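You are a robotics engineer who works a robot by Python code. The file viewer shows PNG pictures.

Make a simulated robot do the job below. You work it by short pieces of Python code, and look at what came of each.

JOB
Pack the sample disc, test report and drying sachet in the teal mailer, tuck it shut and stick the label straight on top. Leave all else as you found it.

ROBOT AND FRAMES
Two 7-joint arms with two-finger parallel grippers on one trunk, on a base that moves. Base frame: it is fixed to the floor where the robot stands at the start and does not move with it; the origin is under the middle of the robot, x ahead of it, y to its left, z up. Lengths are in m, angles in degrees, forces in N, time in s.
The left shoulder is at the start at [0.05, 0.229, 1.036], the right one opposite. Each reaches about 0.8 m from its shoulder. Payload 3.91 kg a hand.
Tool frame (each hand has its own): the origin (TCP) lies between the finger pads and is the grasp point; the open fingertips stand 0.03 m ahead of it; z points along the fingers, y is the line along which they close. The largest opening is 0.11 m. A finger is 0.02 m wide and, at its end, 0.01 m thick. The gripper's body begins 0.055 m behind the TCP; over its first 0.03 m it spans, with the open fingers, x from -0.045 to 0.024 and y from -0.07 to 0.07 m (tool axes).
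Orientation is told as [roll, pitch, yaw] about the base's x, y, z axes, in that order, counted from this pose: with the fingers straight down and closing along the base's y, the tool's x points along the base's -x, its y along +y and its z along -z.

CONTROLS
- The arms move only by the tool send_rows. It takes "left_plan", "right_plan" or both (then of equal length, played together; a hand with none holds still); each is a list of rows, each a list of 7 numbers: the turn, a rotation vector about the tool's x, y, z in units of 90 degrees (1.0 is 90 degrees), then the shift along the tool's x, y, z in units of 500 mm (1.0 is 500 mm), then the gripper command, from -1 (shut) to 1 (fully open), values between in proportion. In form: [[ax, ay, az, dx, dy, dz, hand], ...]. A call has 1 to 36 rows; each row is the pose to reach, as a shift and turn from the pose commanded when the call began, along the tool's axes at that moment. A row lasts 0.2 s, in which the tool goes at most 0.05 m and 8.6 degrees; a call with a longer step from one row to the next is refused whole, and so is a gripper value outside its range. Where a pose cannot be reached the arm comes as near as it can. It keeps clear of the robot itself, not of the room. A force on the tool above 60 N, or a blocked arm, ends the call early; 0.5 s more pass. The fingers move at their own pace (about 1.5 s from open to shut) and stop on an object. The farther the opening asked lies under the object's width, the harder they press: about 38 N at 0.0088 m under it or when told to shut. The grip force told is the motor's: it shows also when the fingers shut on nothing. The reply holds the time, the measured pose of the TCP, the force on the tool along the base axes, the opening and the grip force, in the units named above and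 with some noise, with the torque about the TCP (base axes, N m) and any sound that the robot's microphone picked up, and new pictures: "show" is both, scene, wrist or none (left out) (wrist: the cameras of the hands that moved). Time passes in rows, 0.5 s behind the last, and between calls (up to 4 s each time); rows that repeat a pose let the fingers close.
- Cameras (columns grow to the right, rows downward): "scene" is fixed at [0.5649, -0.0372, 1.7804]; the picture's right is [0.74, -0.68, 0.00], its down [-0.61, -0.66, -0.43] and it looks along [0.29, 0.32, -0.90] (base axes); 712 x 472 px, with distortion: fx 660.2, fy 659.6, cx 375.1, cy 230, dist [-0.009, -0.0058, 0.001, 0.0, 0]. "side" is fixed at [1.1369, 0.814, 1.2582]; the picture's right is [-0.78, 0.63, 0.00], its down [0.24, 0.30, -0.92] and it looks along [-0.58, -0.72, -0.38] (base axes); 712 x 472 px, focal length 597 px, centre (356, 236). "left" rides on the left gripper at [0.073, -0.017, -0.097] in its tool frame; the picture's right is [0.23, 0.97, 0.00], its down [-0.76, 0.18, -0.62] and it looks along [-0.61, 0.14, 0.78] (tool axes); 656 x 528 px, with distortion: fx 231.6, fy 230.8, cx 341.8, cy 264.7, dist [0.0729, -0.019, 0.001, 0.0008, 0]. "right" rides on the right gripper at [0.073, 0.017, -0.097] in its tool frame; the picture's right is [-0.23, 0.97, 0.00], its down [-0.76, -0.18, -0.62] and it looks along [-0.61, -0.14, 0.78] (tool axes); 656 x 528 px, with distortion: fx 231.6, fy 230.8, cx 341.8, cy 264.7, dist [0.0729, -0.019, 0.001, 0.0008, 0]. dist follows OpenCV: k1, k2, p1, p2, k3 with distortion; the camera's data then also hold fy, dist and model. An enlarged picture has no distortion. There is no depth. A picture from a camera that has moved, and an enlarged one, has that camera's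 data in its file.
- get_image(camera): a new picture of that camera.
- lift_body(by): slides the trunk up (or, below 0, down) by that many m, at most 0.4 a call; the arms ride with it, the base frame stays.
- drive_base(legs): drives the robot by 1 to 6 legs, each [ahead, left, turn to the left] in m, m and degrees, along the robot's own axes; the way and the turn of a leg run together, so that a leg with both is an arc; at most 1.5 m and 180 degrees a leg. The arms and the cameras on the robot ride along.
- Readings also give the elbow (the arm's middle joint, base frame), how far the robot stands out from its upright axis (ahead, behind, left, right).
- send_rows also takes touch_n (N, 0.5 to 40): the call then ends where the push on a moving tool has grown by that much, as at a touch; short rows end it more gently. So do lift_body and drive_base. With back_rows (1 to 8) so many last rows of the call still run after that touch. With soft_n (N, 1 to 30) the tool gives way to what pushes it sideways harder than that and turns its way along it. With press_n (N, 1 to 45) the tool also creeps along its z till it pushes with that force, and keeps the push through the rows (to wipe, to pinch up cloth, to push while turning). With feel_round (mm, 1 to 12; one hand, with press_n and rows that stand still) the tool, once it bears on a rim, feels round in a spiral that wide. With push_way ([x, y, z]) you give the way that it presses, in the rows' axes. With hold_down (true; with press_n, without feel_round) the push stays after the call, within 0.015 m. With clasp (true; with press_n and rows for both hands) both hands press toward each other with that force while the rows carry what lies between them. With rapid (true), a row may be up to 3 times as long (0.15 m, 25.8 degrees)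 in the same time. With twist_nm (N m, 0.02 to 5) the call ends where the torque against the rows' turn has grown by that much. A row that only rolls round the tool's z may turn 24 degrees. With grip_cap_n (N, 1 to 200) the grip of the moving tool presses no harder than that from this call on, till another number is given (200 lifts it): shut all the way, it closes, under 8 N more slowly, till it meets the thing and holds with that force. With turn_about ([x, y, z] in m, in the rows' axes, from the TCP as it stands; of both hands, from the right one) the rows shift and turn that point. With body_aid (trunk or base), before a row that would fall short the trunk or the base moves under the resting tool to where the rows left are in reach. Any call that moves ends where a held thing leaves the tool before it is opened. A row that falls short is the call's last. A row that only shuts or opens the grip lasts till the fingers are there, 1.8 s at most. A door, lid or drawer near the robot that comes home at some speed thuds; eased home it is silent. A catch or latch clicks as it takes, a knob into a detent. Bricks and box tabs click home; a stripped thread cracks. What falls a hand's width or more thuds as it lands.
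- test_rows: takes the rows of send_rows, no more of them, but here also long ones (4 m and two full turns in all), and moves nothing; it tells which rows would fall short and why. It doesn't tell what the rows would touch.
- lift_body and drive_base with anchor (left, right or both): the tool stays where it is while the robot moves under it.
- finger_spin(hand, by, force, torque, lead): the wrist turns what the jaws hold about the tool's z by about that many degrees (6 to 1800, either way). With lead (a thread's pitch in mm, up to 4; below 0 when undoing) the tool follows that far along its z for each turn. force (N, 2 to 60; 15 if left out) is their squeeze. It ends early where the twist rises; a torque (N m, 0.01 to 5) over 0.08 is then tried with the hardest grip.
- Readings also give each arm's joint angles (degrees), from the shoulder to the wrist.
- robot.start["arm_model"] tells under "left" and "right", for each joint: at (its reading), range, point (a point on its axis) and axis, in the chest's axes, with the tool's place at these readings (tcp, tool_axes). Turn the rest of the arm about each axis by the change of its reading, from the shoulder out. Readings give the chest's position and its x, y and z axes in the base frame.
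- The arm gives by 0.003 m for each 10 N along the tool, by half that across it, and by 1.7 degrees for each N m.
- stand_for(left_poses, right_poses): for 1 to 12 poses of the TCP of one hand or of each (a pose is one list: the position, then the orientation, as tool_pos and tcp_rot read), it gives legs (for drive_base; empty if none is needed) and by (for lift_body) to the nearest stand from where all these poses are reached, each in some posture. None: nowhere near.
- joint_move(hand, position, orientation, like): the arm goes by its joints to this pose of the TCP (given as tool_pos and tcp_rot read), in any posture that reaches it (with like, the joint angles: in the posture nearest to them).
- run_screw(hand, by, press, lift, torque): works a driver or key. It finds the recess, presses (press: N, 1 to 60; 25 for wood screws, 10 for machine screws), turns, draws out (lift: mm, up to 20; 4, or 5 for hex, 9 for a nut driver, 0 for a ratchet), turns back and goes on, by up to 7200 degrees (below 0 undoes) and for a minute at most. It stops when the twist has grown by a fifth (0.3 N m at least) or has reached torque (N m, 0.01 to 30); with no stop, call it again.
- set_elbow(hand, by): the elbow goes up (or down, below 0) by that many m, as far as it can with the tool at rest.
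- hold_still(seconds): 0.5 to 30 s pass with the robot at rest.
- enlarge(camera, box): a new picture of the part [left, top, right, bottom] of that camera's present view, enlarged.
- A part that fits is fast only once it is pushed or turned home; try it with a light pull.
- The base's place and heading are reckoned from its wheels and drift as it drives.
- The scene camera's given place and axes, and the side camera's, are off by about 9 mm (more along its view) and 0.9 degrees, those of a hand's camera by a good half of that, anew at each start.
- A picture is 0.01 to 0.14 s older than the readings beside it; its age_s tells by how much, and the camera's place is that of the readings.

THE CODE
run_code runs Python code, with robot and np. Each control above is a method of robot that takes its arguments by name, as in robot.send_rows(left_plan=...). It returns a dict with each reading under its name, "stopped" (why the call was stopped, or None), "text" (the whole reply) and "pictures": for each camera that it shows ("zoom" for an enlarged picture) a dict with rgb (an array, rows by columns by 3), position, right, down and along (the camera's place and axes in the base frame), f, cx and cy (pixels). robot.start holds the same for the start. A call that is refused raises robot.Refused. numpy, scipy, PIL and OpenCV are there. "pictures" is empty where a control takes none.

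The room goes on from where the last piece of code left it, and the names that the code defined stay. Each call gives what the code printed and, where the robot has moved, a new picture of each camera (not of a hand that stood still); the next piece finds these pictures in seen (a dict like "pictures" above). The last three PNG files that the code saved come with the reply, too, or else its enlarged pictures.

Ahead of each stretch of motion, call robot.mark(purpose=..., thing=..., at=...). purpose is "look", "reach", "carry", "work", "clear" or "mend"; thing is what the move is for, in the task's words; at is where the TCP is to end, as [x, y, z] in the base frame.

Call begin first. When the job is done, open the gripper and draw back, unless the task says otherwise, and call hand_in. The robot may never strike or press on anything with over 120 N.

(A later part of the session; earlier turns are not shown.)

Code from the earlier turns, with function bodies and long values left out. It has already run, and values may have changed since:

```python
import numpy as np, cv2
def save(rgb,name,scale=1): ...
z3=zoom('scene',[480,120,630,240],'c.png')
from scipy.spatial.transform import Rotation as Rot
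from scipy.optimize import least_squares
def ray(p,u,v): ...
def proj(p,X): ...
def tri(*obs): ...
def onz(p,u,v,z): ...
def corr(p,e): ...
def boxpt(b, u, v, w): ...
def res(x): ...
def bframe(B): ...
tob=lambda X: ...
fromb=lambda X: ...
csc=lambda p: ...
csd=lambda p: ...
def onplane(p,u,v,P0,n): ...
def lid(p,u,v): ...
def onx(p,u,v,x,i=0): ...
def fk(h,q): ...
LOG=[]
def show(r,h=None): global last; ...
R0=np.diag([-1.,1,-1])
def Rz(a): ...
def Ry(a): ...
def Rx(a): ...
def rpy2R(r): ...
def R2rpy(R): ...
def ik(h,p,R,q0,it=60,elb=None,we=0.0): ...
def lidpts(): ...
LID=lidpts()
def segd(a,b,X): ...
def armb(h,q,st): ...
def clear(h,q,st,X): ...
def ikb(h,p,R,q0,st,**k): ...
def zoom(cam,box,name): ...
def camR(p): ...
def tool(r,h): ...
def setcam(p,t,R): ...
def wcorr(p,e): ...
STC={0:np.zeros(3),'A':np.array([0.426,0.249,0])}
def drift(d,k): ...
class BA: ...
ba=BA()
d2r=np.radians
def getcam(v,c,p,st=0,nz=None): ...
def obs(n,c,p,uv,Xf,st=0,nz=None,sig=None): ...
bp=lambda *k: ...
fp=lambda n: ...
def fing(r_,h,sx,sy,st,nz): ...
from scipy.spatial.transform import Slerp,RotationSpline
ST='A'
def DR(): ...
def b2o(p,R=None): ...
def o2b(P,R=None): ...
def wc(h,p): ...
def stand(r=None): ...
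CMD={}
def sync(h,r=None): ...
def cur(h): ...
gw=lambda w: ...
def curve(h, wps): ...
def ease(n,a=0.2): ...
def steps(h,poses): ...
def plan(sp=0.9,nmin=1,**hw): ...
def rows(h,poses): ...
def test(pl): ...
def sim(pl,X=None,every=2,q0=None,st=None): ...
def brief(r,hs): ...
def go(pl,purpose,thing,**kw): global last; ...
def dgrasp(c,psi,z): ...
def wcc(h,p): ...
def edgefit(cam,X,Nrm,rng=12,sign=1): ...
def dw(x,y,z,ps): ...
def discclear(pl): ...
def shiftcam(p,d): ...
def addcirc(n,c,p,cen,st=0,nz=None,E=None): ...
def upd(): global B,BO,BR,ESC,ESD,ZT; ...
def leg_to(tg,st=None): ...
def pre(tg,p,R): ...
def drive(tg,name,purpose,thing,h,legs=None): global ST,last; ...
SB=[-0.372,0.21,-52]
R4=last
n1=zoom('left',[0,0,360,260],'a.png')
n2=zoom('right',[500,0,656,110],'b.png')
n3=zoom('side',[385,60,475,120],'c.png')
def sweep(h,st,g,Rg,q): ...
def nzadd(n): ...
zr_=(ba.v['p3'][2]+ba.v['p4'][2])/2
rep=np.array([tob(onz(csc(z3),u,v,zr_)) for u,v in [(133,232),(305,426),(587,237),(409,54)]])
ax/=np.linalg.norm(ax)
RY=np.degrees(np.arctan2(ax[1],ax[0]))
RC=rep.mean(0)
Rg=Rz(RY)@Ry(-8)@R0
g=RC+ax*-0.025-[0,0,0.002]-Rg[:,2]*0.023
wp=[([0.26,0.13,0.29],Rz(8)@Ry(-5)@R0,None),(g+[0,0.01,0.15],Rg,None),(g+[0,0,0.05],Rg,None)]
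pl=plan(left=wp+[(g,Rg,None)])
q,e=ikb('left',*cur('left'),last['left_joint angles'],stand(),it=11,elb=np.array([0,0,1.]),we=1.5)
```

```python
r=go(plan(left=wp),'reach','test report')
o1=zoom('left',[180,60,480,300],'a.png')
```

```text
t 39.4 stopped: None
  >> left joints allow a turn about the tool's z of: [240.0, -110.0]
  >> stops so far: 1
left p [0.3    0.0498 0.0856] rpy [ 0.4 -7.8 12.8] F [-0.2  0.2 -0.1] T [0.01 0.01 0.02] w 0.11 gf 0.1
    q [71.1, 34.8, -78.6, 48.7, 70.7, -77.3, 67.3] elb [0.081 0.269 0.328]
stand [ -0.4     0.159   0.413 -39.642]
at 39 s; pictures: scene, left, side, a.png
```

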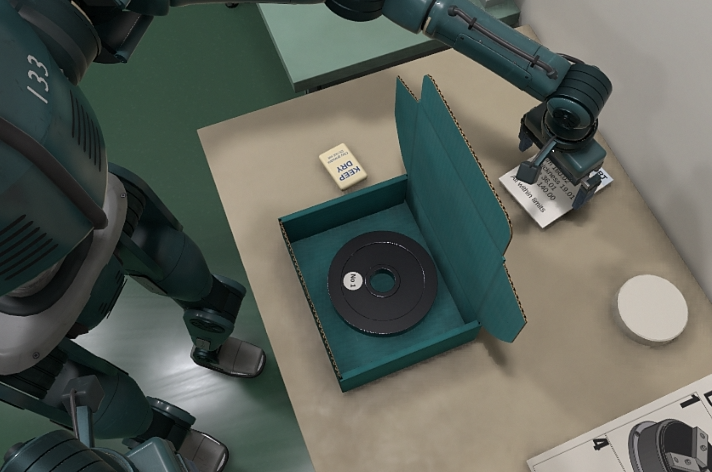

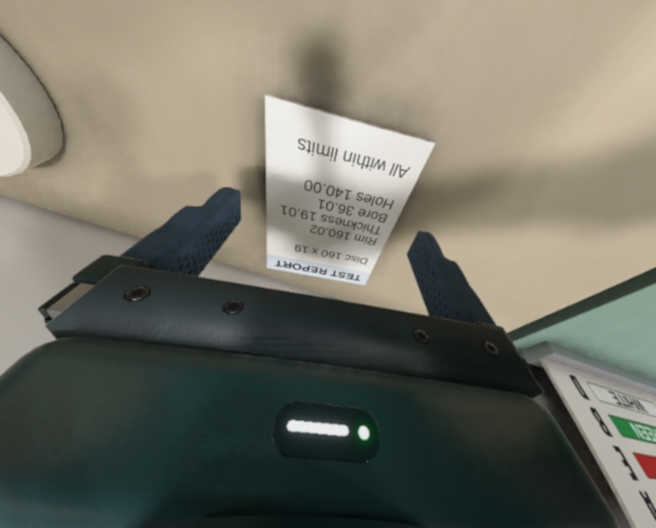

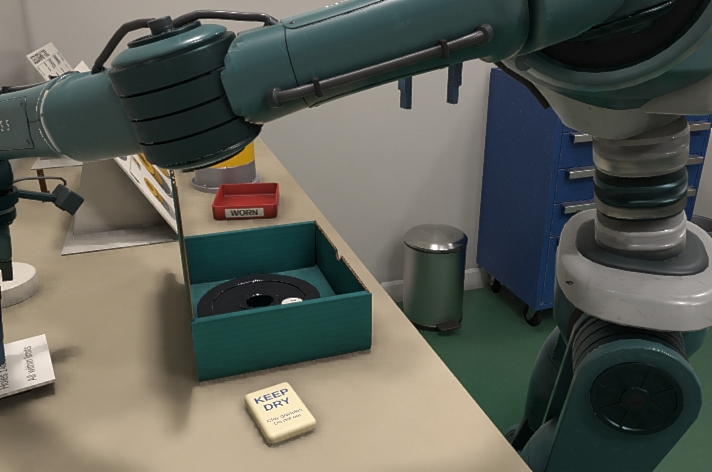

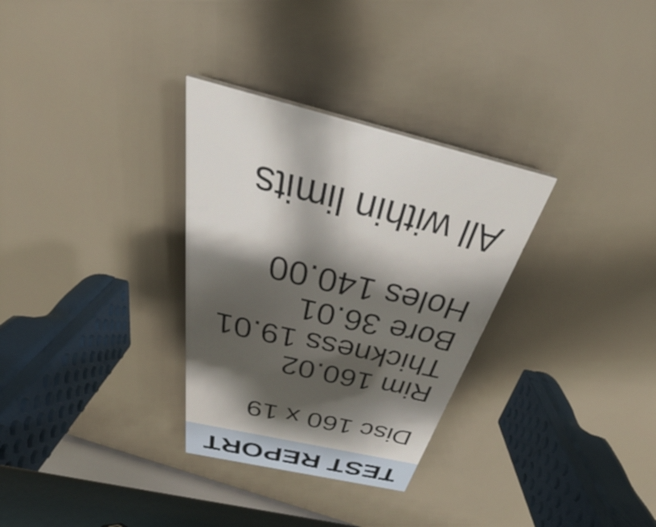

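```python
uvs=[(557,179),(186,76),(186,452),(406,492)]
for cam in(wc('left',o1),wcc('left',o1)):
    def f(x):
        C=np.array([[-.074,.0525,0],[-.074,-.0525,0],[.074,-.0525,0],[.074,.0525,0]])@Rz(x[3]).T+x[:3]
        return (proj(cam,fromb(C))-uvs).ravel()
    o=least_squares(f,[*RC,RY]);print(o.x,o.fun.round(1),'lateral',(o.x[:3]-g)@Rg[:,1])
    P=np.array([tob(onz(cam,u,v,zr_)) for u,v in uvs]);print((P-g)@Rg[:,1])
robot.mark(purpose='reach',thing='test report',at=[float(a) for a in CMD['left'][0]])
r=robot.set_elbow(hand='left',by=0.045);last=r;LOG.append(r);brief(r,['left'])
sim(plan(sp=0.3,left=[(g,Rg,None)]))
```

```text
[ 0.3289  0.0575  0.0158 13.0535] [ 0.5 -0.3 -0.1  0.3  0.3  0.6 -1.1 -0.6] lateral -2.447847032258008e-05
[ 0.0518 -0.0528 -0.0522  0.0533]
[ 0.3289  0.0594  0.0175 13.0229] [ 0.6 -0.1 -0.3  0.3  0.5  0.2 -1.  -0.6] lateral 0.001792654064262482
[ 0.0543 -0.0513 -0.0509  0.0558]
t 40.5 stopped: None
  >> stops so far: 1
left p [0.3    0.0498 0.0859] rpy [ 0.3 -7.9 12.8] F [-0.1  0.2 -0.2] T [ 0.02 -0.    0.02] w 0.11 gf 0.1
    q [82.1, 34.6, -105.0, 48.9, 90.3, -68.2, 69.0] elb [0.093 0.262 0.37 ]
stand [ -0.4     0.159   0.412 -39.642]
left 0 [0.301 0.051 0.076] [  81.   34. -105.   48.   90.  -67.   68.] 0.0 elb [0.09 0.26 0.36] [0.051, 0.275]
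left 2 [0.301 0.051 0.048] [  77.   32. -105.   43.   91.  -64.   67.] 0.0 elb [0.08 0.25 0.35] [0.037, 0.28]
left 3 [0.301 0.051 0.037] [  76.   31. -105.   41.   91.  -63.   66.] 0.0 elb [0.08 0.24 0.34] [0.029, 0.282]
at 41 s; pictures: scene, side
```

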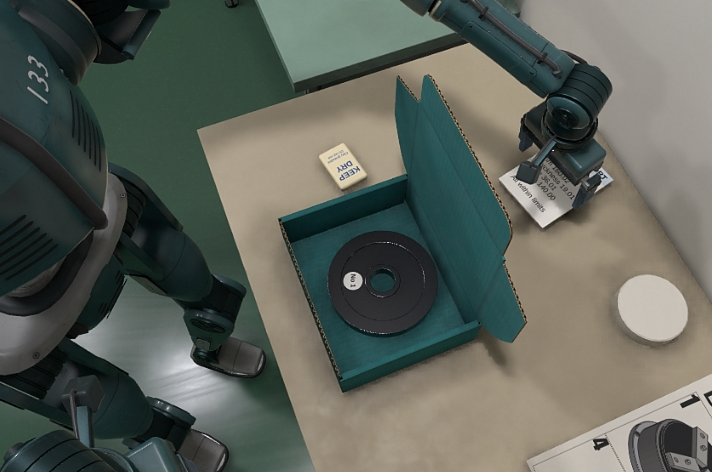

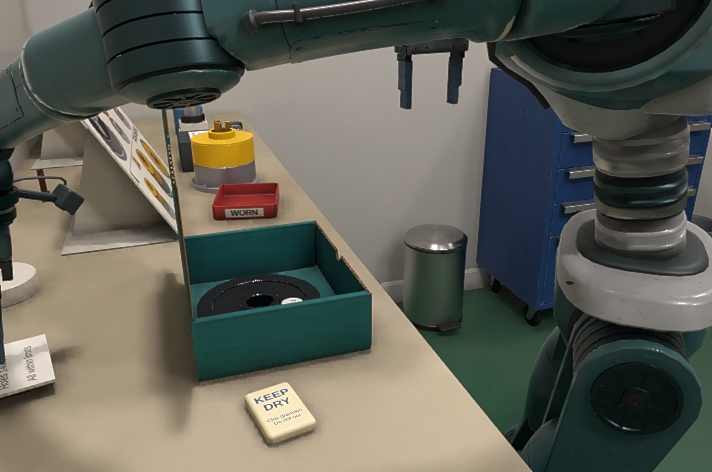

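```python
def blend(h,r,a):
    t,R=tool(r,h);t0,Rc=CMD[h];CMD[h]=(t0+a*(t-t0),Rot.from_rotvec(a*Rot.from_matrix(R@Rc.T).as_rotvec()).as_matrix()@Rc)
blend('left',LOG[-2],0.7);blend('left',LOG[-1],0.35)
Rg=Rz(13.0)@Ry(-8)@R0
r=go(plan(sp=0.3,left=[(g+[0,0,0.014],Rg,None)]),'reach','test report');blend('left',r,.25)
r=go(plan(sp=0.12,left=[(g,Rg,None)]),'reach','test report',touch_n=3);blend('left',r,.2)
if not r['stopped']:
    r=go({'left':[(*cur('left'),gw(0.09))]},'reach','test report',grip_cap_n=16)
```

```text
t 41.5 stopped: None
  >> left joints allow a turn about the tool's z of: [240.0, -100.0]
  >> stops so far: 1
left p [0.3013 0.0518 0.0512] rpy [-0.4 -7.9 12.9] F [-0.3 -0.3 -0.2] T [-0.02 -0.01  0.02] w 0.11 gf 0.2
    q [77.7, 33.1, -103.9, 45.0, 89.8, -64.5, 67.3] elb [0.083 0.256 0.346]
stand [ -0.4     0.159   0.412 -39.642]
t 42.5 stopped: None
  >> left joints allow a turn about the tool's z of: [230.0, -100.0]
  >> stops so far: 1
left p [0.3008 0.0511 0.0398] rpy [-0.4 -7.9 12.8] F [ 0.4  0.  -0.3] T [-0.02  0.02  0.01] w 0.11 gf 0.2
    q [76.1, 31.8, -103.5, 42.7, 89.7, -63.4, 66.4] elb [0.081 0.249 0.341]
stand [ -0.4     0.159   0.412 -39.642]
t 43.3 stopped: None
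  >> left joints allow a turn about the tool's z of: [230.0, -100.0]
  >> stops so far: 1
left p [0.3013 0.0517 0.0374] rpy [ 0.  -8.2 12.7] F [-0.6  0.2 -0.2] T [-0.01 -0.04 -0.01] w 0.1042 gf 14.5
    q [76.0, 31.6, -103.6, 42.4, 89.4, -63.5, 66.5] elb [0.082 0.243 0.341]
stand [ -0.4     0.159   0.412 -39.642]
at 43 s; pictures: scene, left, side
```

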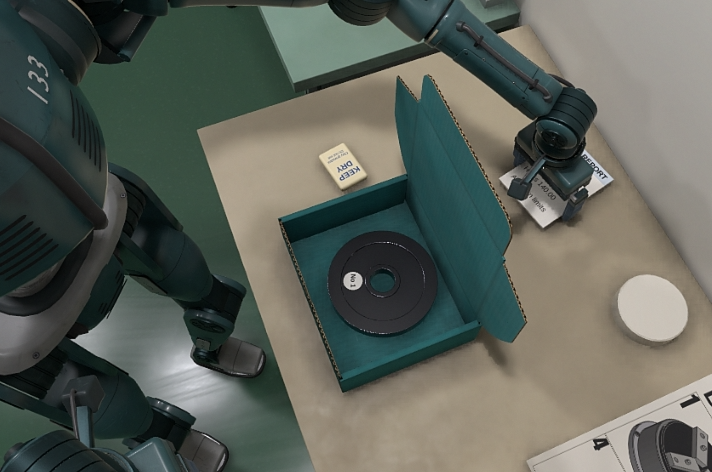

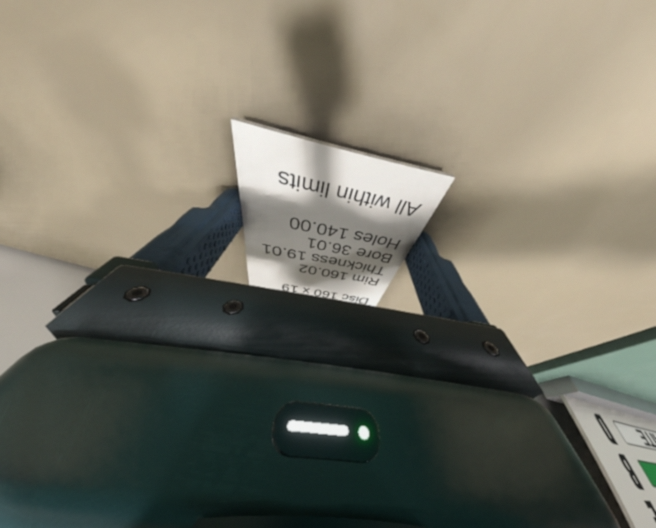

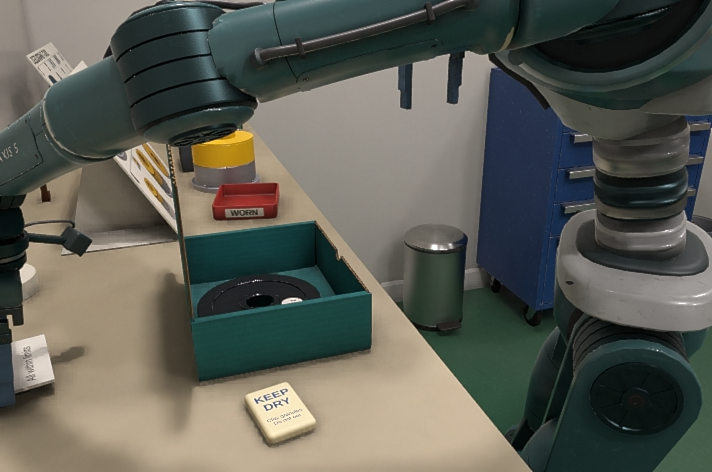

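```python
GREP=(cur('left')[0].copy(),Rg.copy())
Rt=lambda ps:Rz(ps)@Ry(-8)@R0
pl=plan(sp=0.75,left=[(g+[0,0.003,0.08],Rg,None),([0.28,0.11,0.25],Rt(5),None),([0.22,0.21,0.335],Rt(-15),None)]);sim(pl)
r=go(pl,'carry','test report')
```

```text
left 0 [0.301 0.051 0.055] [  78.   33. -104.   45.   89.  -65.   67.] 0.0 elb [0.08 0.25 0.35] [0.041, 0.278]
left 2 [0.301 0.054 0.117] [  85.   38. -104.   53.   89.  -71.   70.] 0.0 elb [0.09 0.27 0.38] [0.059, 0.272]
left 4 [0.294 0.073 0.186] [  93.   45. -103.   64.   89.  -78.   69.] 0.0 elb [0.09 0.31 0.42] [0.087, 0.282]
left 6 [0.281 0.108 0.247] [ 100.   53. -102.   74.   90.  -85.   66.] 0.0 elb [0.09 0.36 0.44] [0.072, 0.321]
left 8 [0.258 0.15  0.295] [ 107.   62. -101.   85.   91.  -90.   57.] 0.0 elb [0.07 0.41 0.46] [0.07, 0.373]
left 10 [0.229 0.197 0.328] [112.  72. -99.  95.  92. -96.  49.] 0.0 elb [0.05 0.46 0.45] [0.103, 0.432]
left 11 [0.22  0.21  0.335] [113.  74. -98.  97.  92. -98.  47.] 0.0 elb [0.05 0.47 0.45] [0.104, 0.449]
t 46.2 stopped: None
  >> left joints allow a turn about the tool's z of: [220.0, -120.0]
  >> stops so far: 1
left p [0.2208 0.2123 0.3354] rpy [ -0.1  -8.3 -15.1] F [ 0.6 -0.7 -0.2] T [-0.02  0.02 -0.01] w 0.1041 gf 14.4
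    q [113.2, 74.5, -97.4, 97.4, 92.0, -98.3, 46.9] elb [0.048 0.468 0.449]
stand [ -0.4     0.159   0.412 -39.642]
at 46 s; pictures: scene, left, side
```

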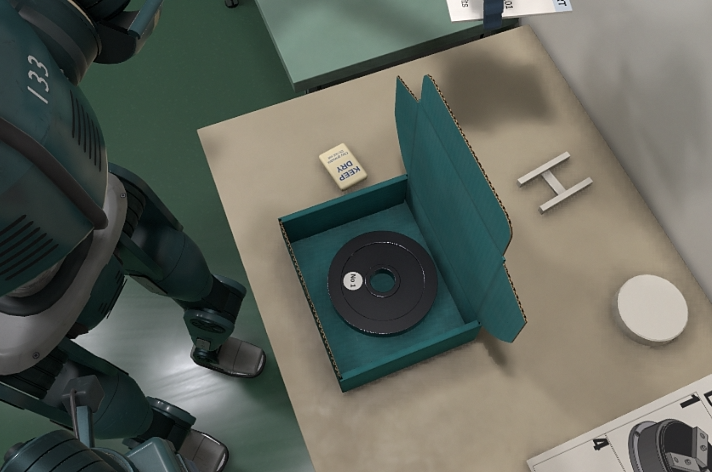

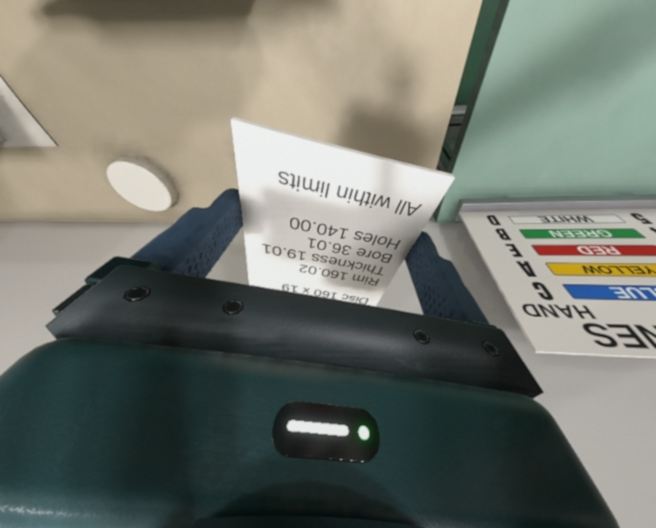

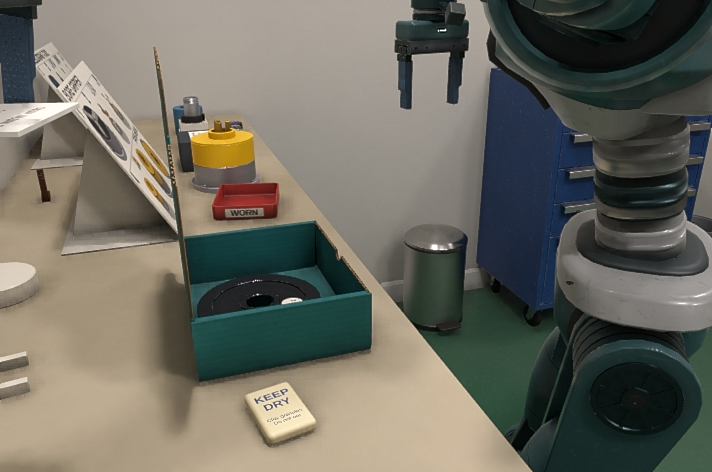

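```python
HG=np.array([0.0987,0,0.075]);LL=0.193;TT=0.068;WY=0.112
def lidT(th,p,R=None):
    Q=Ry(th-90);P=HG+Q@np.array(p);return P if R is None else (P,Q@R)
def fromxz(xv,zv):
    xv=np.array(xv,float);zv=np.array(zv,float);return np.stack([xv,np.cross(zv,xv),zv],1)
sn=lambda a:np.sin(np.radians(a));cs=lambda a:np.cos(np.radians(a))
def wingpose(h,ph,th,back=0.0,al=30,d0=0.044,s0=0.137):
    sg=1 if h=='left' else -1
    zv=np.array([0,-sg*sn(al),-cs(al)]);xv=np.array([0,-sg*cs(al),sn(al)])*(1 if h=='right' else -1)
    p=np.array([0,sg*d0,s0])-zv*(0.03+back);Q=Rz(sg*ph)
    return lidT(th,Q@p+[0,sg*WY,0],Q@fromxz(xv,zv))
def tuckpose(ph,th=90,back=0.0,al=40,a0=0.034,y0=-0.04):
    zv=np.array([0,sn(al),-cs(al)]);xv=np.array([0,cs(al),sn(al)])
    p=np.array([0,y0,a0])-zv*(0.03+back);Q=Ry(-ph)
    return lidT(th,Q@p+[0,0,LL],Q@fromxz(xv,zv))
def dense(seq):
    out=[]
    for (n,p,R),(n2,p2,R2) in zip(seq,seq[1:]):
        k=int(max(np.linalg.norm(np.array(p2)-p)/0.04,np.degrees(Rot.from_matrix(R.T@R2).magnitude())/8))+1
        sl=Slerp([0,1],Rot.from_matrix([R,R2]))
        for i in range(1,k+1):out.append((n2 if i==k else None,np.array(p)+(np.array(p2)-p)*i/k,sl(i/k).as_matrix()))
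    return out
def simseq(h,seq,st,q):
    me=0
    for n,p,R in dense(seq):
        q,e=ikb(h,p,R,q,st);me=max(me,e)
        if n:print('  ',h,n,np.round(p,2),q.round(0),round(me,3),'elb',armb(h,q,st)[2][3].round(2));me=0
    return q
for st in([-0.49,0,0.412,0],[-0.49,0,0.33,0]):
    print(st)
    q=np.array(last['left_joint angles']);p,R,_=armb('left',q,st)
    seq=[('',p,R),('rep',[-0.02,0,0.15],Rt(0)),('rep',[-0.02,0,0.052],Rt(0)),('up',[0,0.1,0.15],Rz(-40)@R0),('sach',[0.028,0.206,0.033],Rz(-81)@R0),('in',[0,0,0.06],Rz(-81)@R0),('pre',*wingpose('left',0,90,0.05))]+[('w%d'%a,*wingpose('left',a,90)) for a in(0,30,60,92)]+[('t%d'%a,*wingpose('left',92,a)) for a in(70,50,33)]+[('back',*wingpose('left',92,33,0.05))]
    simseq('left',seq,st,q)
    q=np.array(last['right_joint angles']);p,R,_=armb('right',q,st)
    seq=[('',p,R),('pre',*tuckpose(0,90,0.06))]+[('k%d'%a,*tuckpose(a)) for a in(0,35,70,105)]+[('back',*tuckpose(80,90,0.06)),('pre',*wingpose('right',0,90,0.05))]+[('w%d'%a,*wingpose('right',a,90)) for a in(0,30,60,92)]+[('t%d'%a,*wingpose('right',92,a)) for a in(70,50,33)]+[('back',*wingpose('right',92,33,0.05)),('push',[-0.19,-0.02,0.1],fromxz([0,0,1],[1,0,0])),('push',[-0.125,-0.02,0.09],fromxz([0,0,1],[1,0,0]))]
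    simseq('right',seq,st,q)
```

```text
[-0.49, 0, 0.412, 0]
   left rep [-0.02  0.    0.15] [  90.   13. -103.   90.   82.  -75.   79.] 0.0 elb [-0.13  0.28  0.41]
   left rep [-0.02  0.    0.05] [  80.   10. -109.   82.   74.  -66.   78.] 0.0 elb [-0.14  0.26  0.35]
   left up [0.   0.1  0.15] [  92.   26. -105.   89.   92.  -76.   22.] 0.0 elb [-0.15  0.35  0.41]
   left sach [0.03 0.21 0.03] [  80.   33. -110.   76.   87.  -63.  -36.] 0.0 elb [-0.18  0.38  0.36]
   left in [0.   0.   0.06] [  81.    7. -107.   70.   87.  -70.  -16.] 0.0 elb [-0.13  0.25  0.36]
   left pre [0.1  0.2  0.28] [ 91.  37. -86.  62. 116. -82. -66.] 0.0 elb [-0.18  0.4   0.42]
   left w0 [0.1  0.17 0.24] [ 87.  35. -87.  63. 114. -77. -65.] 0.0 elb [-0.17  0.39  0.4 ]
   left w30 [0.07 0.16 0.24] [ 91.  46. -93.  89. 100. -59. -19.] 0.0 elb [-0.21  0.44  0.41]
   left w60 [0.05 0.14 0.24] [  96.   45. -100.  104.   77.  -58.   34.] 0.0 elb [-0.21  0.43  0.43]
   left w92 [0.04 0.11 0.24] [  98.   33. -101.  105.   65.  -74.   79.] 0.0 elb [-0.17  0.38  0.44]
   left t70 [-0.01  0.11  0.21] [  93.   35. -110.  125.   30.  -81.  105.] 0.0 elb [-0.18  0.39  0.42]
   left t50 [-0.05  0.11  0.16] [  81.   30. -124.  128.   -6.  -97.  120.] 0.0 elb [-0.17  0.37  0.36]
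   left t33 [-0.07  0.11  0.11] [  70.   23. -134.  115.  -29. -109.  128.] 0.0 elb [-0.17  0.34  0.3 ]
   left back [-0.12  0.11  0.12] [  59.   27. -128.  121.  -41. -113.  118.] 0.0 elb [-0.2   0.36  0.26]
   right pre [ 0.1  -0.1   0.37] [ 99.  28. -85.  60. -54.  79. -58.] 0.0 elb [-0.16 -0.36  0.46]
   right k0 [ 0.1  -0.06  0.32] [ 95.  25. -87.  62. -56.  73. -57.] 0.0 elb [-0.15 -0.34  0.44]
   right k35 [ 0.07 -0.06  0.31] [ 96.  42. -94.  99. -87.  38. -45.] 0.0 elb [-0.2  -0.42  0.44]
   right k70 [ 0.05 -0.06  0.29] [  73.   49.  -85.  116. -163.   28.  -13.] 0.0 elb [-0.23 -0.45  0.35]
   right k105 [ 0.04 -0.06  0.25] [  21.   29.  -37.  106. -160.    3.  -83.] 0.0 elb [-0.33 -0.37  0.16]
   right back [-0.   -0.1   0.29] [  21.   40.  -30.  126. -145.   35.  -69.] 0.0 elb [-0.34 -0.42  0.19]
   right pre [ 0.1  -0.2   0.28] [ 71.  28. -41.  62. -97. 102. -62.] 0.0 elb [-0.17 -0.36  0.34]
   right w0 [ 0.1  -0.17  0.24] [ 67.  26. -42.  63. -99.  97. -62.] 0.0 elb [-0.17 -0.35  0.31]
   right w30 [ 0.07 -0.16  0.24] [  57.   34.  -40.   89. -109.   88.  -22.] 0.0 elb [-0.21 -0.39  0.28]
   right w60 [ 0.05 -0.14  0.24] [  54.   33.  -43.  104. -127.   90.   19.] 0.0 elb [-0.22 -0.39  0.27]
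   right w92 [ 0.04 -0.11  0.24] [  56.   22.  -49.  105. -146.  105.   54.] 0.0 elb [-0.19 -0.33  0.26]
   right t70 [-0.01 -0.11  0.21] [  62.   37.  -78.  125. -161.   91.   81.] 0.0 elb [-0.21 -0.4   0.29]
   right t50 [-0.05 -0.11  0.16] [ 104.    7. -144.  127. -162.   96.  149.] 0.019 elb [-0.14 -0.26  0.47]
   right t33 [-0.07 -0.11  0.11] [  92.   -2. -144.  116. -162.  111.  153.] 0.075 elb [-0.13 -0.2   0.41]
   right back [-0.12 -0.11  0.12] [  93.   -2. -144.  123. -162.  111.  154.] 0.088 elb [-0.13 -0.21  0.41]
   right push [-0.19 -0.02  0.1 ] [  94.  -23. -144.  118. -149.  111.  161.] 0.106 elb [-0.16 -0.1   0.42]
   right push [-0.12 -0.02  0.09] [  91.  -23. -144.  108. -150.  111.  156.] 0.093 elb [-0.16 -0.1   0.4 ]
[-0.49, 0, 0.33, 0]
   left rep [-0.02  0.    0.15] [ 98.  14. -99.  91.  90. -81.  77.] 0.0 elb [-0.14  0.28  0.37]
   left rep [-0.02  0.    0.05] [  89.   12. -105.   89.   82.  -73.   79.] 0.0 elb [-0.13  0.28  0.32]
   left up [0.   0.1  0.15] [  98.   27. -100.   90.   97.  -84.   22.] 0.0 elb [-0.16  0.35  0.37]
   left sach [0.03 0.21 0.03] [  87.   37. -105.   84.   89.  -73.  -34.] 0.0 elb [-0.18  0.4   0.31]
   left in [0.   0.   0.06] [  88.   10. -102.   77.   91.  -78.  -14.] 0.0 elb [-0.13  0.26  0.31]
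   left pre [0.1  0.2  0.28] [ 98.  34. -81.  57. 116. -92. -63.] 0.0 elb [-0.18  0.39  0.37]
   left w0 [0.1  0.17 0.24] [ 94.  34. -82.  61. 114. -86. -61.] 0.0 elb [-0.17  0.39  0.35]
   left w30 [0.07 0.16 0.24] [ 97.  45. -87.  88. 103. -69. -18.] 0.0 elb [-0.21  0.43  0.36]
   left w60 [0.05 0.14 0.24] [103.  44. -93. 102.  85. -67.  30.] 0.0 elb [-0.21  0.43  0.38]
   left w92 [0.04 0.11 0.24] [106.  33. -97. 103.  75. -80.  74.] 0.0 elb [-0.18  0.38  0.4 ]
   left t70 [-0.01  0.11  0.21] [ 105.   37. -105.  127.   45.  -82.  100.] 0.0 elb [-0.19  0.4   0.39]
   left t50 [-0.05  0.11  0.16] [  95.   32. -120.  136.    8.  -98.  118.] 0.0 elb [-0.17  0.38  0.34]
   left t33 [-0.07  0.11  0.11] [  84.   23. -134.  129.  -19. -113.  126.] 0.0 elb [-0.15  0.34  0.28]
   left back [-0.12  0.11  0.12] [  62.   32. -118.  135.  -41. -113.  104.] 0.0 elb [-0.21  0.38  0.19]
   right pre [ 0.1  -0.1   0.37] [107.  23. -84.  50. -52.  88. -57.] 0.0 elb [-0.16 -0.33  0.42]
   right k0 [ 0.1  -0.06  0.32] [102.  22. -85.  55. -53.  81. -54.] 0.0 elb [-0.15 -0.33  0.4 ]
   right k35 [ 0.07 -0.06  0.31] [104.  41. -90.  96. -79.  47. -47.] 0.0 elb [-0.2  -0.42  0.39]
   right k70 [ 0.05 -0.06  0.29] [  91.   49.  -90.  117. -146.   30.  -16.] 0.0 elb [-0.22 -0.45  0.33]
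   right k105 [ 0.04 -0.06  0.25] [  29.   31.  -36.  114. -160.   15.  -76.] 0.0 elb [-0.29 -0.38  0.1 ]
   right back [-0.   -0.1   0.29] [  35.   42.  -30.  130. -140.   46.  -61.] 0.0 elb [-0.29 -0.43  0.15]
   right pre [ 0.1  -0.2   0.28] [ 81.  27. -42.  57. -94. 108. -60.] 0.0 elb [-0.16 -0.36  0.3 ]
   right w0 [ 0.1  -0.17  0.24] [ 76.  26. -43.  61. -95. 103. -58.] 0.0 elb [-0.16 -0.35  0.28]
   right w30 [ 0.07 -0.16  0.24] [  68.   34.  -41.   88. -103.   95.  -18.] 0.0 elb [-0.19 -0.39  0.24]
   right w60 [ 0.05 -0.14  0.24] [  67.   33.  -44.  102. -118.   97.   22.] 0.0 elb [-0.19 -0.39  0.24]
   right w92 [ 0.04 -0.11  0.24] [  70.   23.  -51.  103. -134.  110.   58.] 0.0 elb [-0.16 -0.34  0.24]
   right t70 [-0.01 -0.11  0.21] [  60.   32.  -59.  127. -155.  104.   69.] 0.0 elb [-0.2  -0.38  0.2 ]
   right t50 [-0.05 -0.11  0.16] [ 114.   17. -138.  136. -161.   93.  141.] 0.0 elb [-0.16 -0.31  0.44]
   right t33 [-0.07 -0.11  0.11] [ 106.    0. -147.  129. -163.  109.  156.] 0.039 elb [-0.14 -0.22  0.4 ]
   right back [-0.12 -0.11  0.12] [ 109.    1. -147.  136. -163.  109.  158.] 0.062 elb [-0.14 -0.22  0.42]
   right push [-0.19 -0.02  0.1 ] [ 108.  -17. -147.  132. -154.  109.  167.] 0.106 elb [-0.16 -0.13  0.41]
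   right push [-0.12 -0.02  0.09] [ 104.  -17. -147.  122. -155.  109.  161.] 0.084 elb [-0.15 -0.13  0.38]
at 46 s; pictures: none, as the robot has not moved
```

```python
def wingpose(h,ph,th,back=0.0,al=30,d0=0.044,s0=0.137):
    sg=1 if h=='left' else -1
    zv=np.array([0,-sg*sn(al),-cs(al)]);xv=-np.array([0,-sg*cs(al),sn(al)])
    p=np.array([0,sg*d0,s0])-zv*(0.03+back);Q=Rz(sg*ph)
    return lidT(th,Q@p+[0,sg*WY,0],Q@fromxz(xv,zv))
def tuckpose(ph,th=90,back=0.0,al=35,a0=0.034,y0=-0.04):
    zv=np.array([0,sn(al),-cs(al)]);xv=-np.array([0,cs(al),sn(al)])
    p=np.array([0,y0,a0])-zv*(0.03+back);Q=Ry(-ph)
    return lidT(th,Q@p+[0,0,LL],Q@fromxz(xv,zv))
st=[-0.52,0,0.412,0]
for al in(20,35):
    q=np.array([91,37,-86,62,116,-82,-66.]);p,R,_=armb('right',q,st)
    seq=[('',p,R),('pre',*tuckpose(0,90,0.06,al))]+[('k%d'%a,*tuckpose(a,al=al)) for a in(0,35,70,105)]+[('back',*tuckpose(80,90,0.06,al)),('pre',*wingpose('right',0,90,0.05))]+[('w%d'%a,*wingpose('right',a,90)) for a in(0,30,60,92)]+[('t%d'%a,*wingpose('right',92,a)) for a in(70,50,33)]+[('back',*wingpose('right',92,33,0.05)),('push',[-0.19,-0.05,0.11],Rz(20)@Ry(-80)@R0),('push',[-0.125,-0.03,0.095],Rz(20)@Ry(-80)@R0)]
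    simseq('right',seq,st,q)
r=drive([-0.52,0,0],'C','carry','test report','left')
```

```text
right pre [ 0.1  -0.07  0.39] [105.   7. -88.  33. 113. -95. -60.] 0.0 elb [-0.17 -0.25  0.49]
   right k0 [ 0.1  -0.05  0.33] [100.   8. -90.  39. 112. -88. -58.] 0.0 elb [-0.16 -0.25  0.46]
   right k35 [ 0.06 -0.05  0.32] [104.  31. -99.  93.  79. -54. -27.] 0.0 elb [-0.2  -0.37  0.47]
   right k70 [ 0.04 -0.05  0.29] [  91.   37. -103.  114.   11.  -55.    8.] 0.0 elb [-0.21 -0.4   0.41]
   right k105 [ 0.04 -0.05  0.25] [  71.   33. -106.  103.  -50.  -65.   26.] 0.0 elb [-0.21 -0.38  0.32]
   right back [-0.02 -0.07  0.29] [  83.   43. -102.  128.   -9.  -65.   10.] 0.0 elb [-0.23 -0.43  0.38]
   right pre [ 0.1  -0.2   0.28] [  98.   30. -102.   48.  129.  -80.  -75.] 0.0 elb [-0.19 -0.36  0.45]
   right w0 [ 0.1  -0.17  0.24] [  94.   28. -102.   50.  129.  -75.  -74.] 0.0 elb [-0.19 -0.36  0.43]
   right w30 [ 0.07 -0.16  0.24] [ 103.   39. -113.   80.  117.  -50.  -29.] 0.0 elb [-0.22 -0.41  0.46]
   right w60 [ 0.05 -0.14  0.24] [ 116.   34. -129.   96.   95.  -39.   30.] 0.0 elb [-0.23 -0.39  0.52]
   right w92 [ 0.04 -0.11  0.24] [ 120.   20. -133.   97.   83.  -49.   82.] 0.0 elb [-0.21 -0.32  0.55]
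   right t70 [-0.01 -0.11  0.21] [ 118.   19. -138.  119.   38.  -60.  126.] 0.0 elb [-0.2  -0.32  0.54]
   right t50 [-0.05 -0.11  0.16] [ 102.   13. -145.  123.   10.  -90.  146.] 0.0 elb [-0.17 -0.29  0.46]
   right t33 [-0.07 -0.11  0.11] [  81.   13. -145.  111.  -14. -109.  143.] 0.0 elb [-0.17 -0.29  0.35]
   right back [-0.12 -0.11  0.12] [  71.   20. -138.  118.  -27. -115.  130.] 0.0 elb [-0.19 -0.32  0.3 ]
   right push [-0.19 -0.05  0.11] [  73.   14. -146.  126.  -33. -109.  126.] 0.0 elb [-0.18 -0.29  0.31]
   right push [-0.12 -0.03  0.1 ] [  76.   13. -142.  116.  -28.  -96.  130.] 0.0 elb [-0.18 -0.29  0.32]
   right pre [ 0.1  -0.09  0.38] [ 99.  18. -83.  43. 120. -87. -62.] 0.0 elb [-0.17 -0.31  0.46]
   right k0 [ 0.1  -0.06  0.33] [ 95.  16. -84.  46. 118. -81. -60.] 0.0 elb [-0.17 -0.3   0.44]
   right k35 [ 0.07 -0.06  0.32] [ 95.  37. -91.  92.  89. -44. -44.] 0.0 elb [-0.21 -0.4   0.43]
   right k70 [ 0.04 -0.06  0.29] [ 75.  45. -85. 111.  17. -32. -12.] 0.0 elb [-0.24 -0.43  0.35]
   right k105 [ 0.04 -0.06  0.25] [ 30.  31. -48. 101. -66. -11.   8.] 0.0 elb [-0.32 -0.38  0.18]
   right back [-0.01 -0.09  0.29] [ 60.  54. -76. 123.  -4. -32.  -8.] 0.0 elb [-0.3  -0.47  0.32]
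   right pre [ 0.1  -0.2   0.28] [ 96.  30. -97.  48. 125. -82. -74.] 0.0 elb [-0.19 -0.37  0.44]
   right w0 [ 0.1  -0.17  0.24] [ 92.  28. -98.  50. 124. -76. -73.] 0.0 elb [-0.19 -0.36  0.42]
   right w30 [ 0.07 -0.16  0.24] [  99.   40. -107.   80.  112.  -53.  -27.] 0.0 elb [-0.22 -0.41  0.45]
   right w60 [ 0.05 -0.14  0.24] [ 110.   37. -120.   96.   89.  -45.   31.] 0.0 elb [-0.23 -0.4   0.49]
   right w92 [ 0.04 -0.11  0.24] [ 113.   25. -122.   97.   77.  -57.   80.] 0.0 elb [-0.2  -0.34  0.52]
   right t70 [-0.01 -0.11  0.21] [ 110.   26. -129.  119.   36.  -66.  117.] 0.0 elb [-0.2  -0.35  0.5 ]
   right t50 [-0.05 -0.11  0.16] [  96.   20. -138.  123.    5.  -91.  136.] 0.0 elb [-0.17 -0.32  0.43]
   right t33 [-0.07 -0.11  0.11] [  82.   12. -146.  111.  -13. -109.  144.] 0.0 elb [-0.17 -0.28  0.35]
   right back [-0.12 -0.11  0.12] [  71.   20. -138.  118.  -27. -115.  130.] 0.0 elb [-0.19 -0.32  0.3 ]
   right push [-0.19 -0.05  0.11] [  73.   14. -146.  126.  -33. -109.  126.] 0.0 elb [-0.18 -0.29  0.31]
   right push [-0.12 -0.03  0.1 ] [  76.   13. -142.  116.  -28.  -96.  130.] 0.0 elb [-0.18 -0.29  0.32]
t 48.8 stopped: None
  >> stops so far: 1
left p [-0.08    0.4382  0.3345] rpy [-0.1 -8.2 24.9] F [-0.5 -0.9  0. ] T [-0.02  0.   -0.01] w 0.1041 gf 14.5
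    q [113.1, 74.4, -97.5, 97.4, 92.1, -98.3, 47.0] elb [-0.379  0.522  0.447]
right p [-0.2275 -0.2256  0.2477] rpy [  0.    0.  -39.8] F [-0.4  0.  -0.5] T [-0.01 -0.03  0.01] w 0.0816 gf 0.0
    q [102.1, 67.4, -95.9, 140.5, -83.1, 89.9, -67.1] elb [-0.333 -0.506  0.437]
stand [-0.521  0.002  0.409  0.304]
at 49 s; pictures: scene, right, left, side
```

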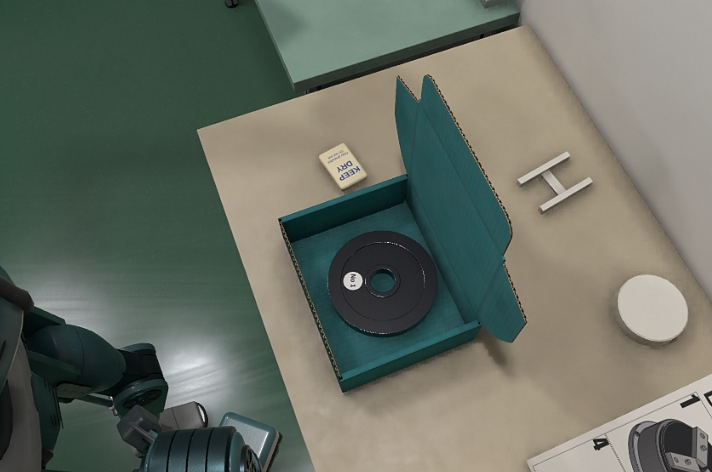

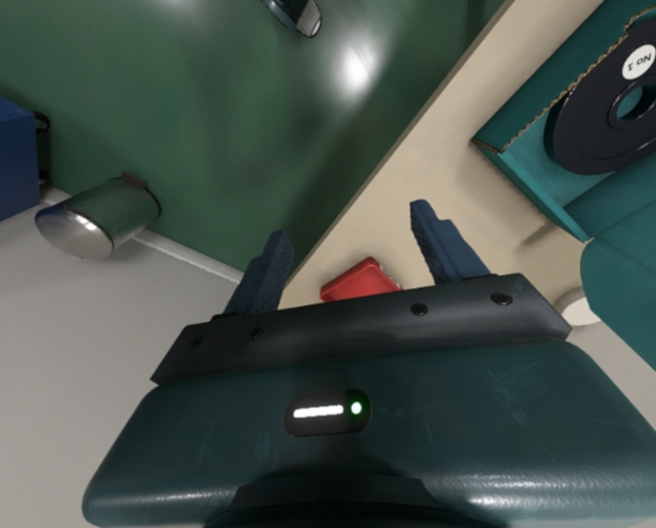

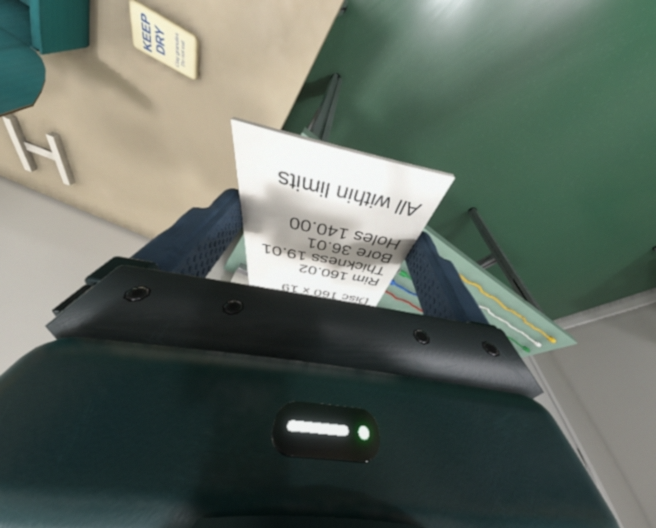

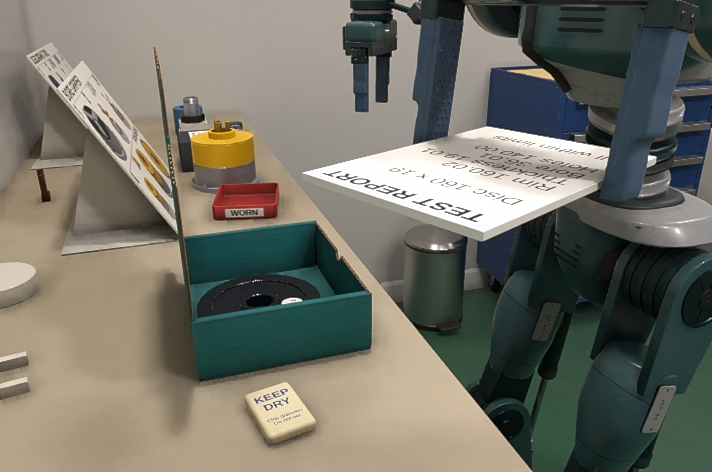

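```python
V5=dict(seen);R5=last
q1=zoom('right',[455,100,625,260],'a.png')
q2=zoom('left',[0,0,215,130],'b.png')
q3=zoom('side',[335,50,410,120],'c.png')
```

```text
at 49 s; pictures: a.png, b.png, c.png
```

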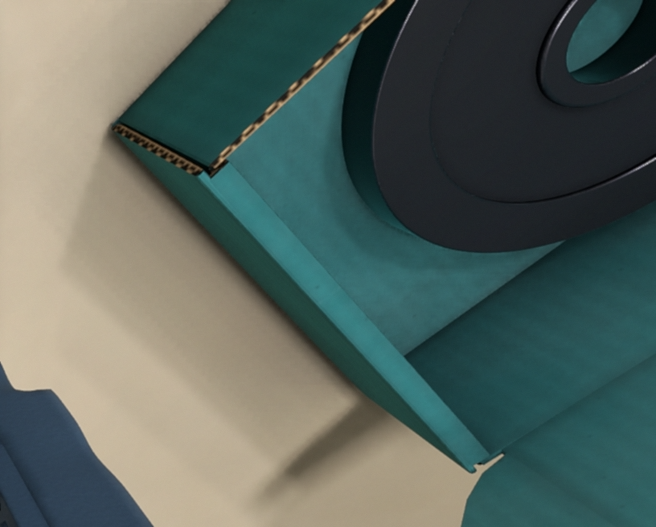

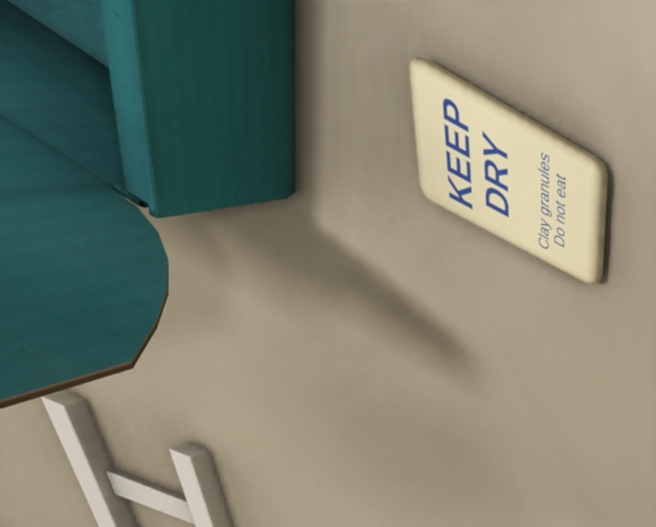

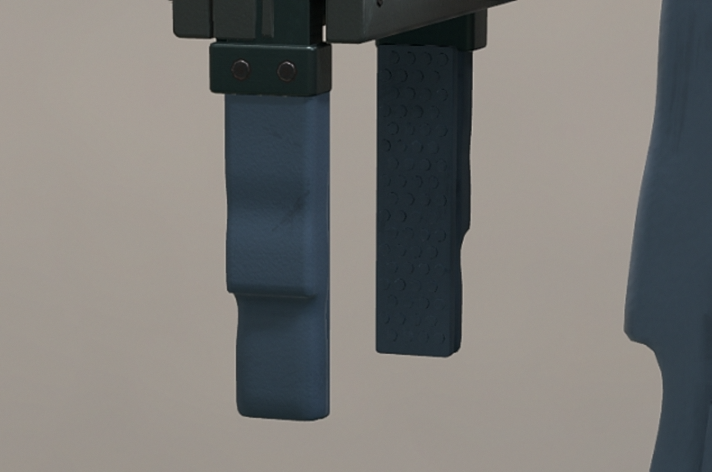

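```python
nzadd('nq1');nzadd('nq2')
for uv,k in[((200,176),(-1,-1,1)),((110,128),(-1,-1,0)),((473,474),(1,-1,1))]:obs('q1'+str(k),'right',q1,uv,bp(*k),ST,'nq1',sig=1.5)
for uv,k in[((154,218),(1,1,1)),((295,196),(1,1,0))]:obs('q2'+str(k),'left',q2,uv,bp(*k),ST,'nq2',sig=1.5)
for n,uv in[('wL1',(131,363)),('wL2',(165,291)),('p0',(449,198)),('p2',(566,175))]:obs('q2'+n,'left',q2,uv,fp(n),ST,'nq2',sig=1.5)
for uv,sx,sy in[((376,352),-1,-1),((448,357),1,-1),((330,417),1,1)]:obs('q3'+str((sx,sy)),'sd',q3,uv,fing(R5,'right',sx,sy,ST,'trC'))
ba.solve();upd()
for k in('left','right','dB_','dC','B'):print(k,ba.v[k],ba.sd[k])
print(np.round(stand(),3))
pl=plan(sp=0.8,left=[([-0.06,0.17,0.24],Rt(10),None),([-0.025,0.01,0.15],Rt(0),None),([-0.019,0,0.11],Rt(0),None),([-0.018,0,0.062],Rt(0),None)]);sim(pl,every=3)
if abs(stand()[3])<3 and abs(stand()[0]+0.52)<0.012:
    r=go(pl,'carry','test report');blend('left',r,.5)
    r=go(plan(sp=0.08,left=[([-0.018,0,0.052],Rt(0),None)]),'carry','test report',touch_n=2.5)
```

```text
cost 5330.806431723213 426 173
  big boxsc(-1, -1, 1) [-2.1 -1.1]
  big boxsc(-1, -1, 0) [-3.1  0.5]
  big boxsc(1, -1, 1) [ 1.8 -2.5]
  big boxsc(1, 1, 1) [ 5.3 -1.7]
  big boxsd(-1, 1, 1) [-2.9 -1.4]
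  big boxsd(-1, 1, 0) [-1.4 -3.4]
  big boxsd(1, 1, 1) [-0.8 -2.5]
  big boxsd(1, 1, 0) [-2.1 -1.6]
  big p0 [ 2.1 -3.6]
  big p0 [-2.8  0.2]
  big p2 [ 0.4 -4.1]
  big p2 [-2.2  2.2]
  big p3 [ 0.9 -3. ]
  big p3 [1.7 2.4]
  big fingsdleft1-1A [ 0.2 -2.1]
  big fingscright11A [-0.2 -3.1]
  big fingscright-11A [ 1.  -2.5]
  big fingscright1-1A [2.4 1.3]
  big ownleft(1, 1) [-3.  -3.3]
  big g1(-1, 1, 1) [-1.1  4. ]
  big g1(1, 1, 1) [-3.3  4.7]
  big h1(-1, 1, 0) [2.  2.9]
  big wL1 [  7.4 -13.9]
  big wL1sc [-6.2 17.3]
  big wL2sc [-4.3  3.9]
  big n1wL1 [27.9  5.5]
  big n1wL2 [-19.6  -8.4]
  big n1p4 [-4.4  2. ]
  big n1p3 [-9.6  2.3]
  big n2(-1, -1, 1) [-1.1  2.6]
  big q1(-1, -1, 1) [-3.3  1.7]
  big q1(1, -1, 1) [2.2 0.5]
  big q2(1, 1, 1) [ 11.3 -14.7]
  big q2(1, 1, 0) [ 9.1 -4.7]
  big q2wL1 [-23.7  19.6]
  big q2wL2 [ 7.7 14.7]
  big q2p0 [ 3.7 -8. ]
  big q2p2 [-0.6 -6.4]
left [ 0.012   0.0123 -0.0009  0.0481 -0.0297 -0.0114] [0.0005 0.0005 0.0006 0.0027 0.0025 0.0019]
right [ 0.0007  0.0003 -0.008  -0.0172 -0.0232 -0.0049] [0.0004 0.0004 0.0006 0.0021 0.0022 0.0016]
dB_ [0.0046 0.0105 0.0334] [0.0021 0.0012 0.0035]
dC [0.01   0.004  0.0042] [0.0018 0.0015 0.0036]
B [ 0.7911  0.202  -0.3566  0.8611  0.1989  0.2443  0.0733] [0.0012 0.0013 0.0029 0.0007 0.0003 0.0004 0.0004]
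[-0.512  0.018  0.409 -0.934]
left 0 [-0.061  0.43   0.331] [113.  74. -98.  99.  92. -98.  49.] 0.0 elb [-0.35  0.54  0.45] [0.268, 0.715]
left 3 [-0.061  0.351  0.309] [110.  67. -98. 107.  93. -93.  60.] 0.0 elb [-0.32  0.52  0.45] [0.211, 0.641]
left 6 [-0.061  0.254  0.275] [106.  55. -99. 112.  92. -87.  71.] 0.0 elb [-0.27  0.49  0.46] [0.153, 0.549]
left 9 [-0.06   0.159  0.235] [ 101.   40. -101.  110.   89.  -82.   80.] 0.0 elb [-0.21  0.43  0.45] [0.13, 0.462]
left 12 [-0.041  0.056  0.192] [  95.   21. -102.   96.   86.  -78.   81.] 0.0 elb [-0.16  0.34  0.43] [0.104, 0.362]
left 15 [-0.02   0.001  0.122] [  87.    9. -105.   81.   82.  -73.   75.] 0.0 elb [-0.15  0.27  0.39] [0.084, 0.288]
left 18 [-0.018  0.     0.062] [  81.    7. -108.   75.   78.  -67.   74.] 0.0 elb [-0.15  0.26  0.36] [0.082, 0.267]
t 53.0 stopped: None
  >> left joints allow a turn about the tool's z of: [240.0, -100.0]
  >> stops so far: 1
left p [-0.0165 -0.0017  0.0641] rpy [-0.  -8.  -0.2] F [-0.  -0.2 -0.8] T [-0.    0.01  0.01] w 0.1041 gf 14.4
    q [81.4, 6.7, -107.6, 75.0, 78.1, -67.5, 73.9] elb [-0.153  0.257  0.357]
stand [-0.511  0.017  0.409 -0.916]
t 54.3 stopped: None
  >> left joints allow a turn about the tool's z of: [240.0, -100.0]
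  >> stops so far: 1
left p [-0.0182  0.0005  0.0523] rpy [-0.1 -7.9  0.3] F [-0.   0.6 -1.3] T [-0.03 -0.03  0.02] w 0.1041 gf 13.5
    q [80.1, 6.6, -108.1, 74.3, 77.2, -66.7, 74.4] elb [-0.153  0.254  0.352]
stand [-0.511  0.017  0.409 -0.916]
at 54 s; pictures: scene, left, side
```

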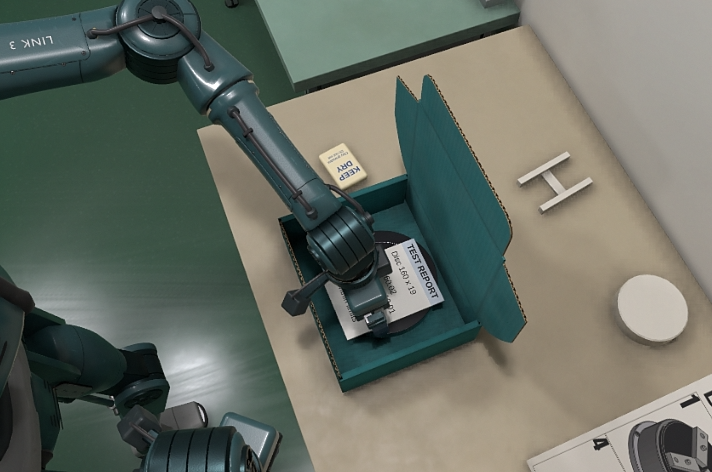

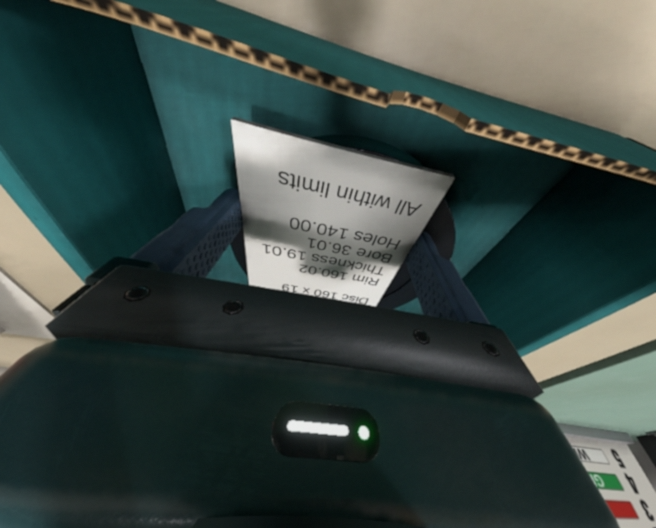

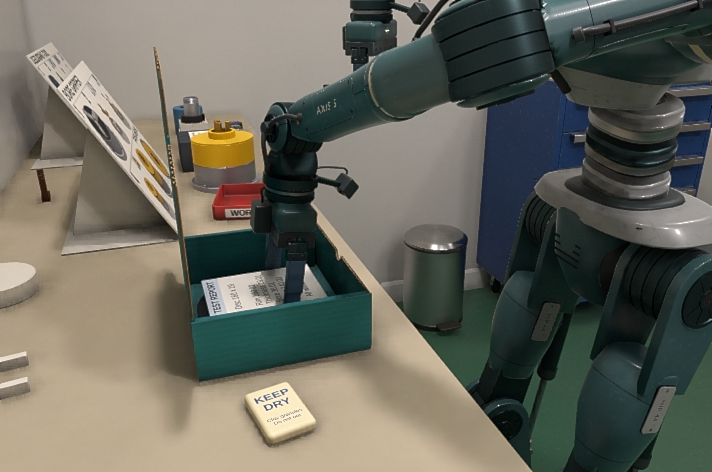

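```python
ba.f=[(n,f) for n,f in ba.f if n not in('q2wL1','q2wL2')]
obs('q2wL2','left',q2,(131,363),fp('wL2'),ST,'nq2',sig=1.5)
ba.solve();upd()
for k in('left','right','dB_','dC','B'):print(k,ba.v[k],ba.sd[k])
print(np.round(stand(),3),cur('left')[0]);R6=last
u1=zoom('scene',[280,190,490,380],'a.png')
u2=zoom('left',[200,0,656,300],'b.png')
```

```text
cost 104.3669797496714 424 173
  big boxsc(1, -1, 0) [-2.2  0.7]
left [ 0.0071  0.0052 -0.0029  0.003  -0.0035 -0.0092] [0.0005 0.0005 0.0006 0.0027 0.0025 0.0018]
right [-0.0015  0.0028 -0.0106 -0.0047 -0.0119  0.0007] [0.0004 0.0004 0.0006 0.0021 0.0022 0.0016]
dB_ [-0.003  -0.0003  0.026 ] [0.002  0.0012 0.0035]
dC [ 0.0014 -0.0062  0.0116] [0.0018 0.0015 0.0036]
B [ 0.7952  0.2055 -0.3564  0.8607  0.2001  0.249   0.0736] [0.0012 0.0013 0.0029 0.0007 0.0003 0.0004 0.0004]
[-0.518 -0.     0.409 -0.512] [-0.025  -0.0137  0.0524]
at 54 s; pictures: a.png, b.png
```

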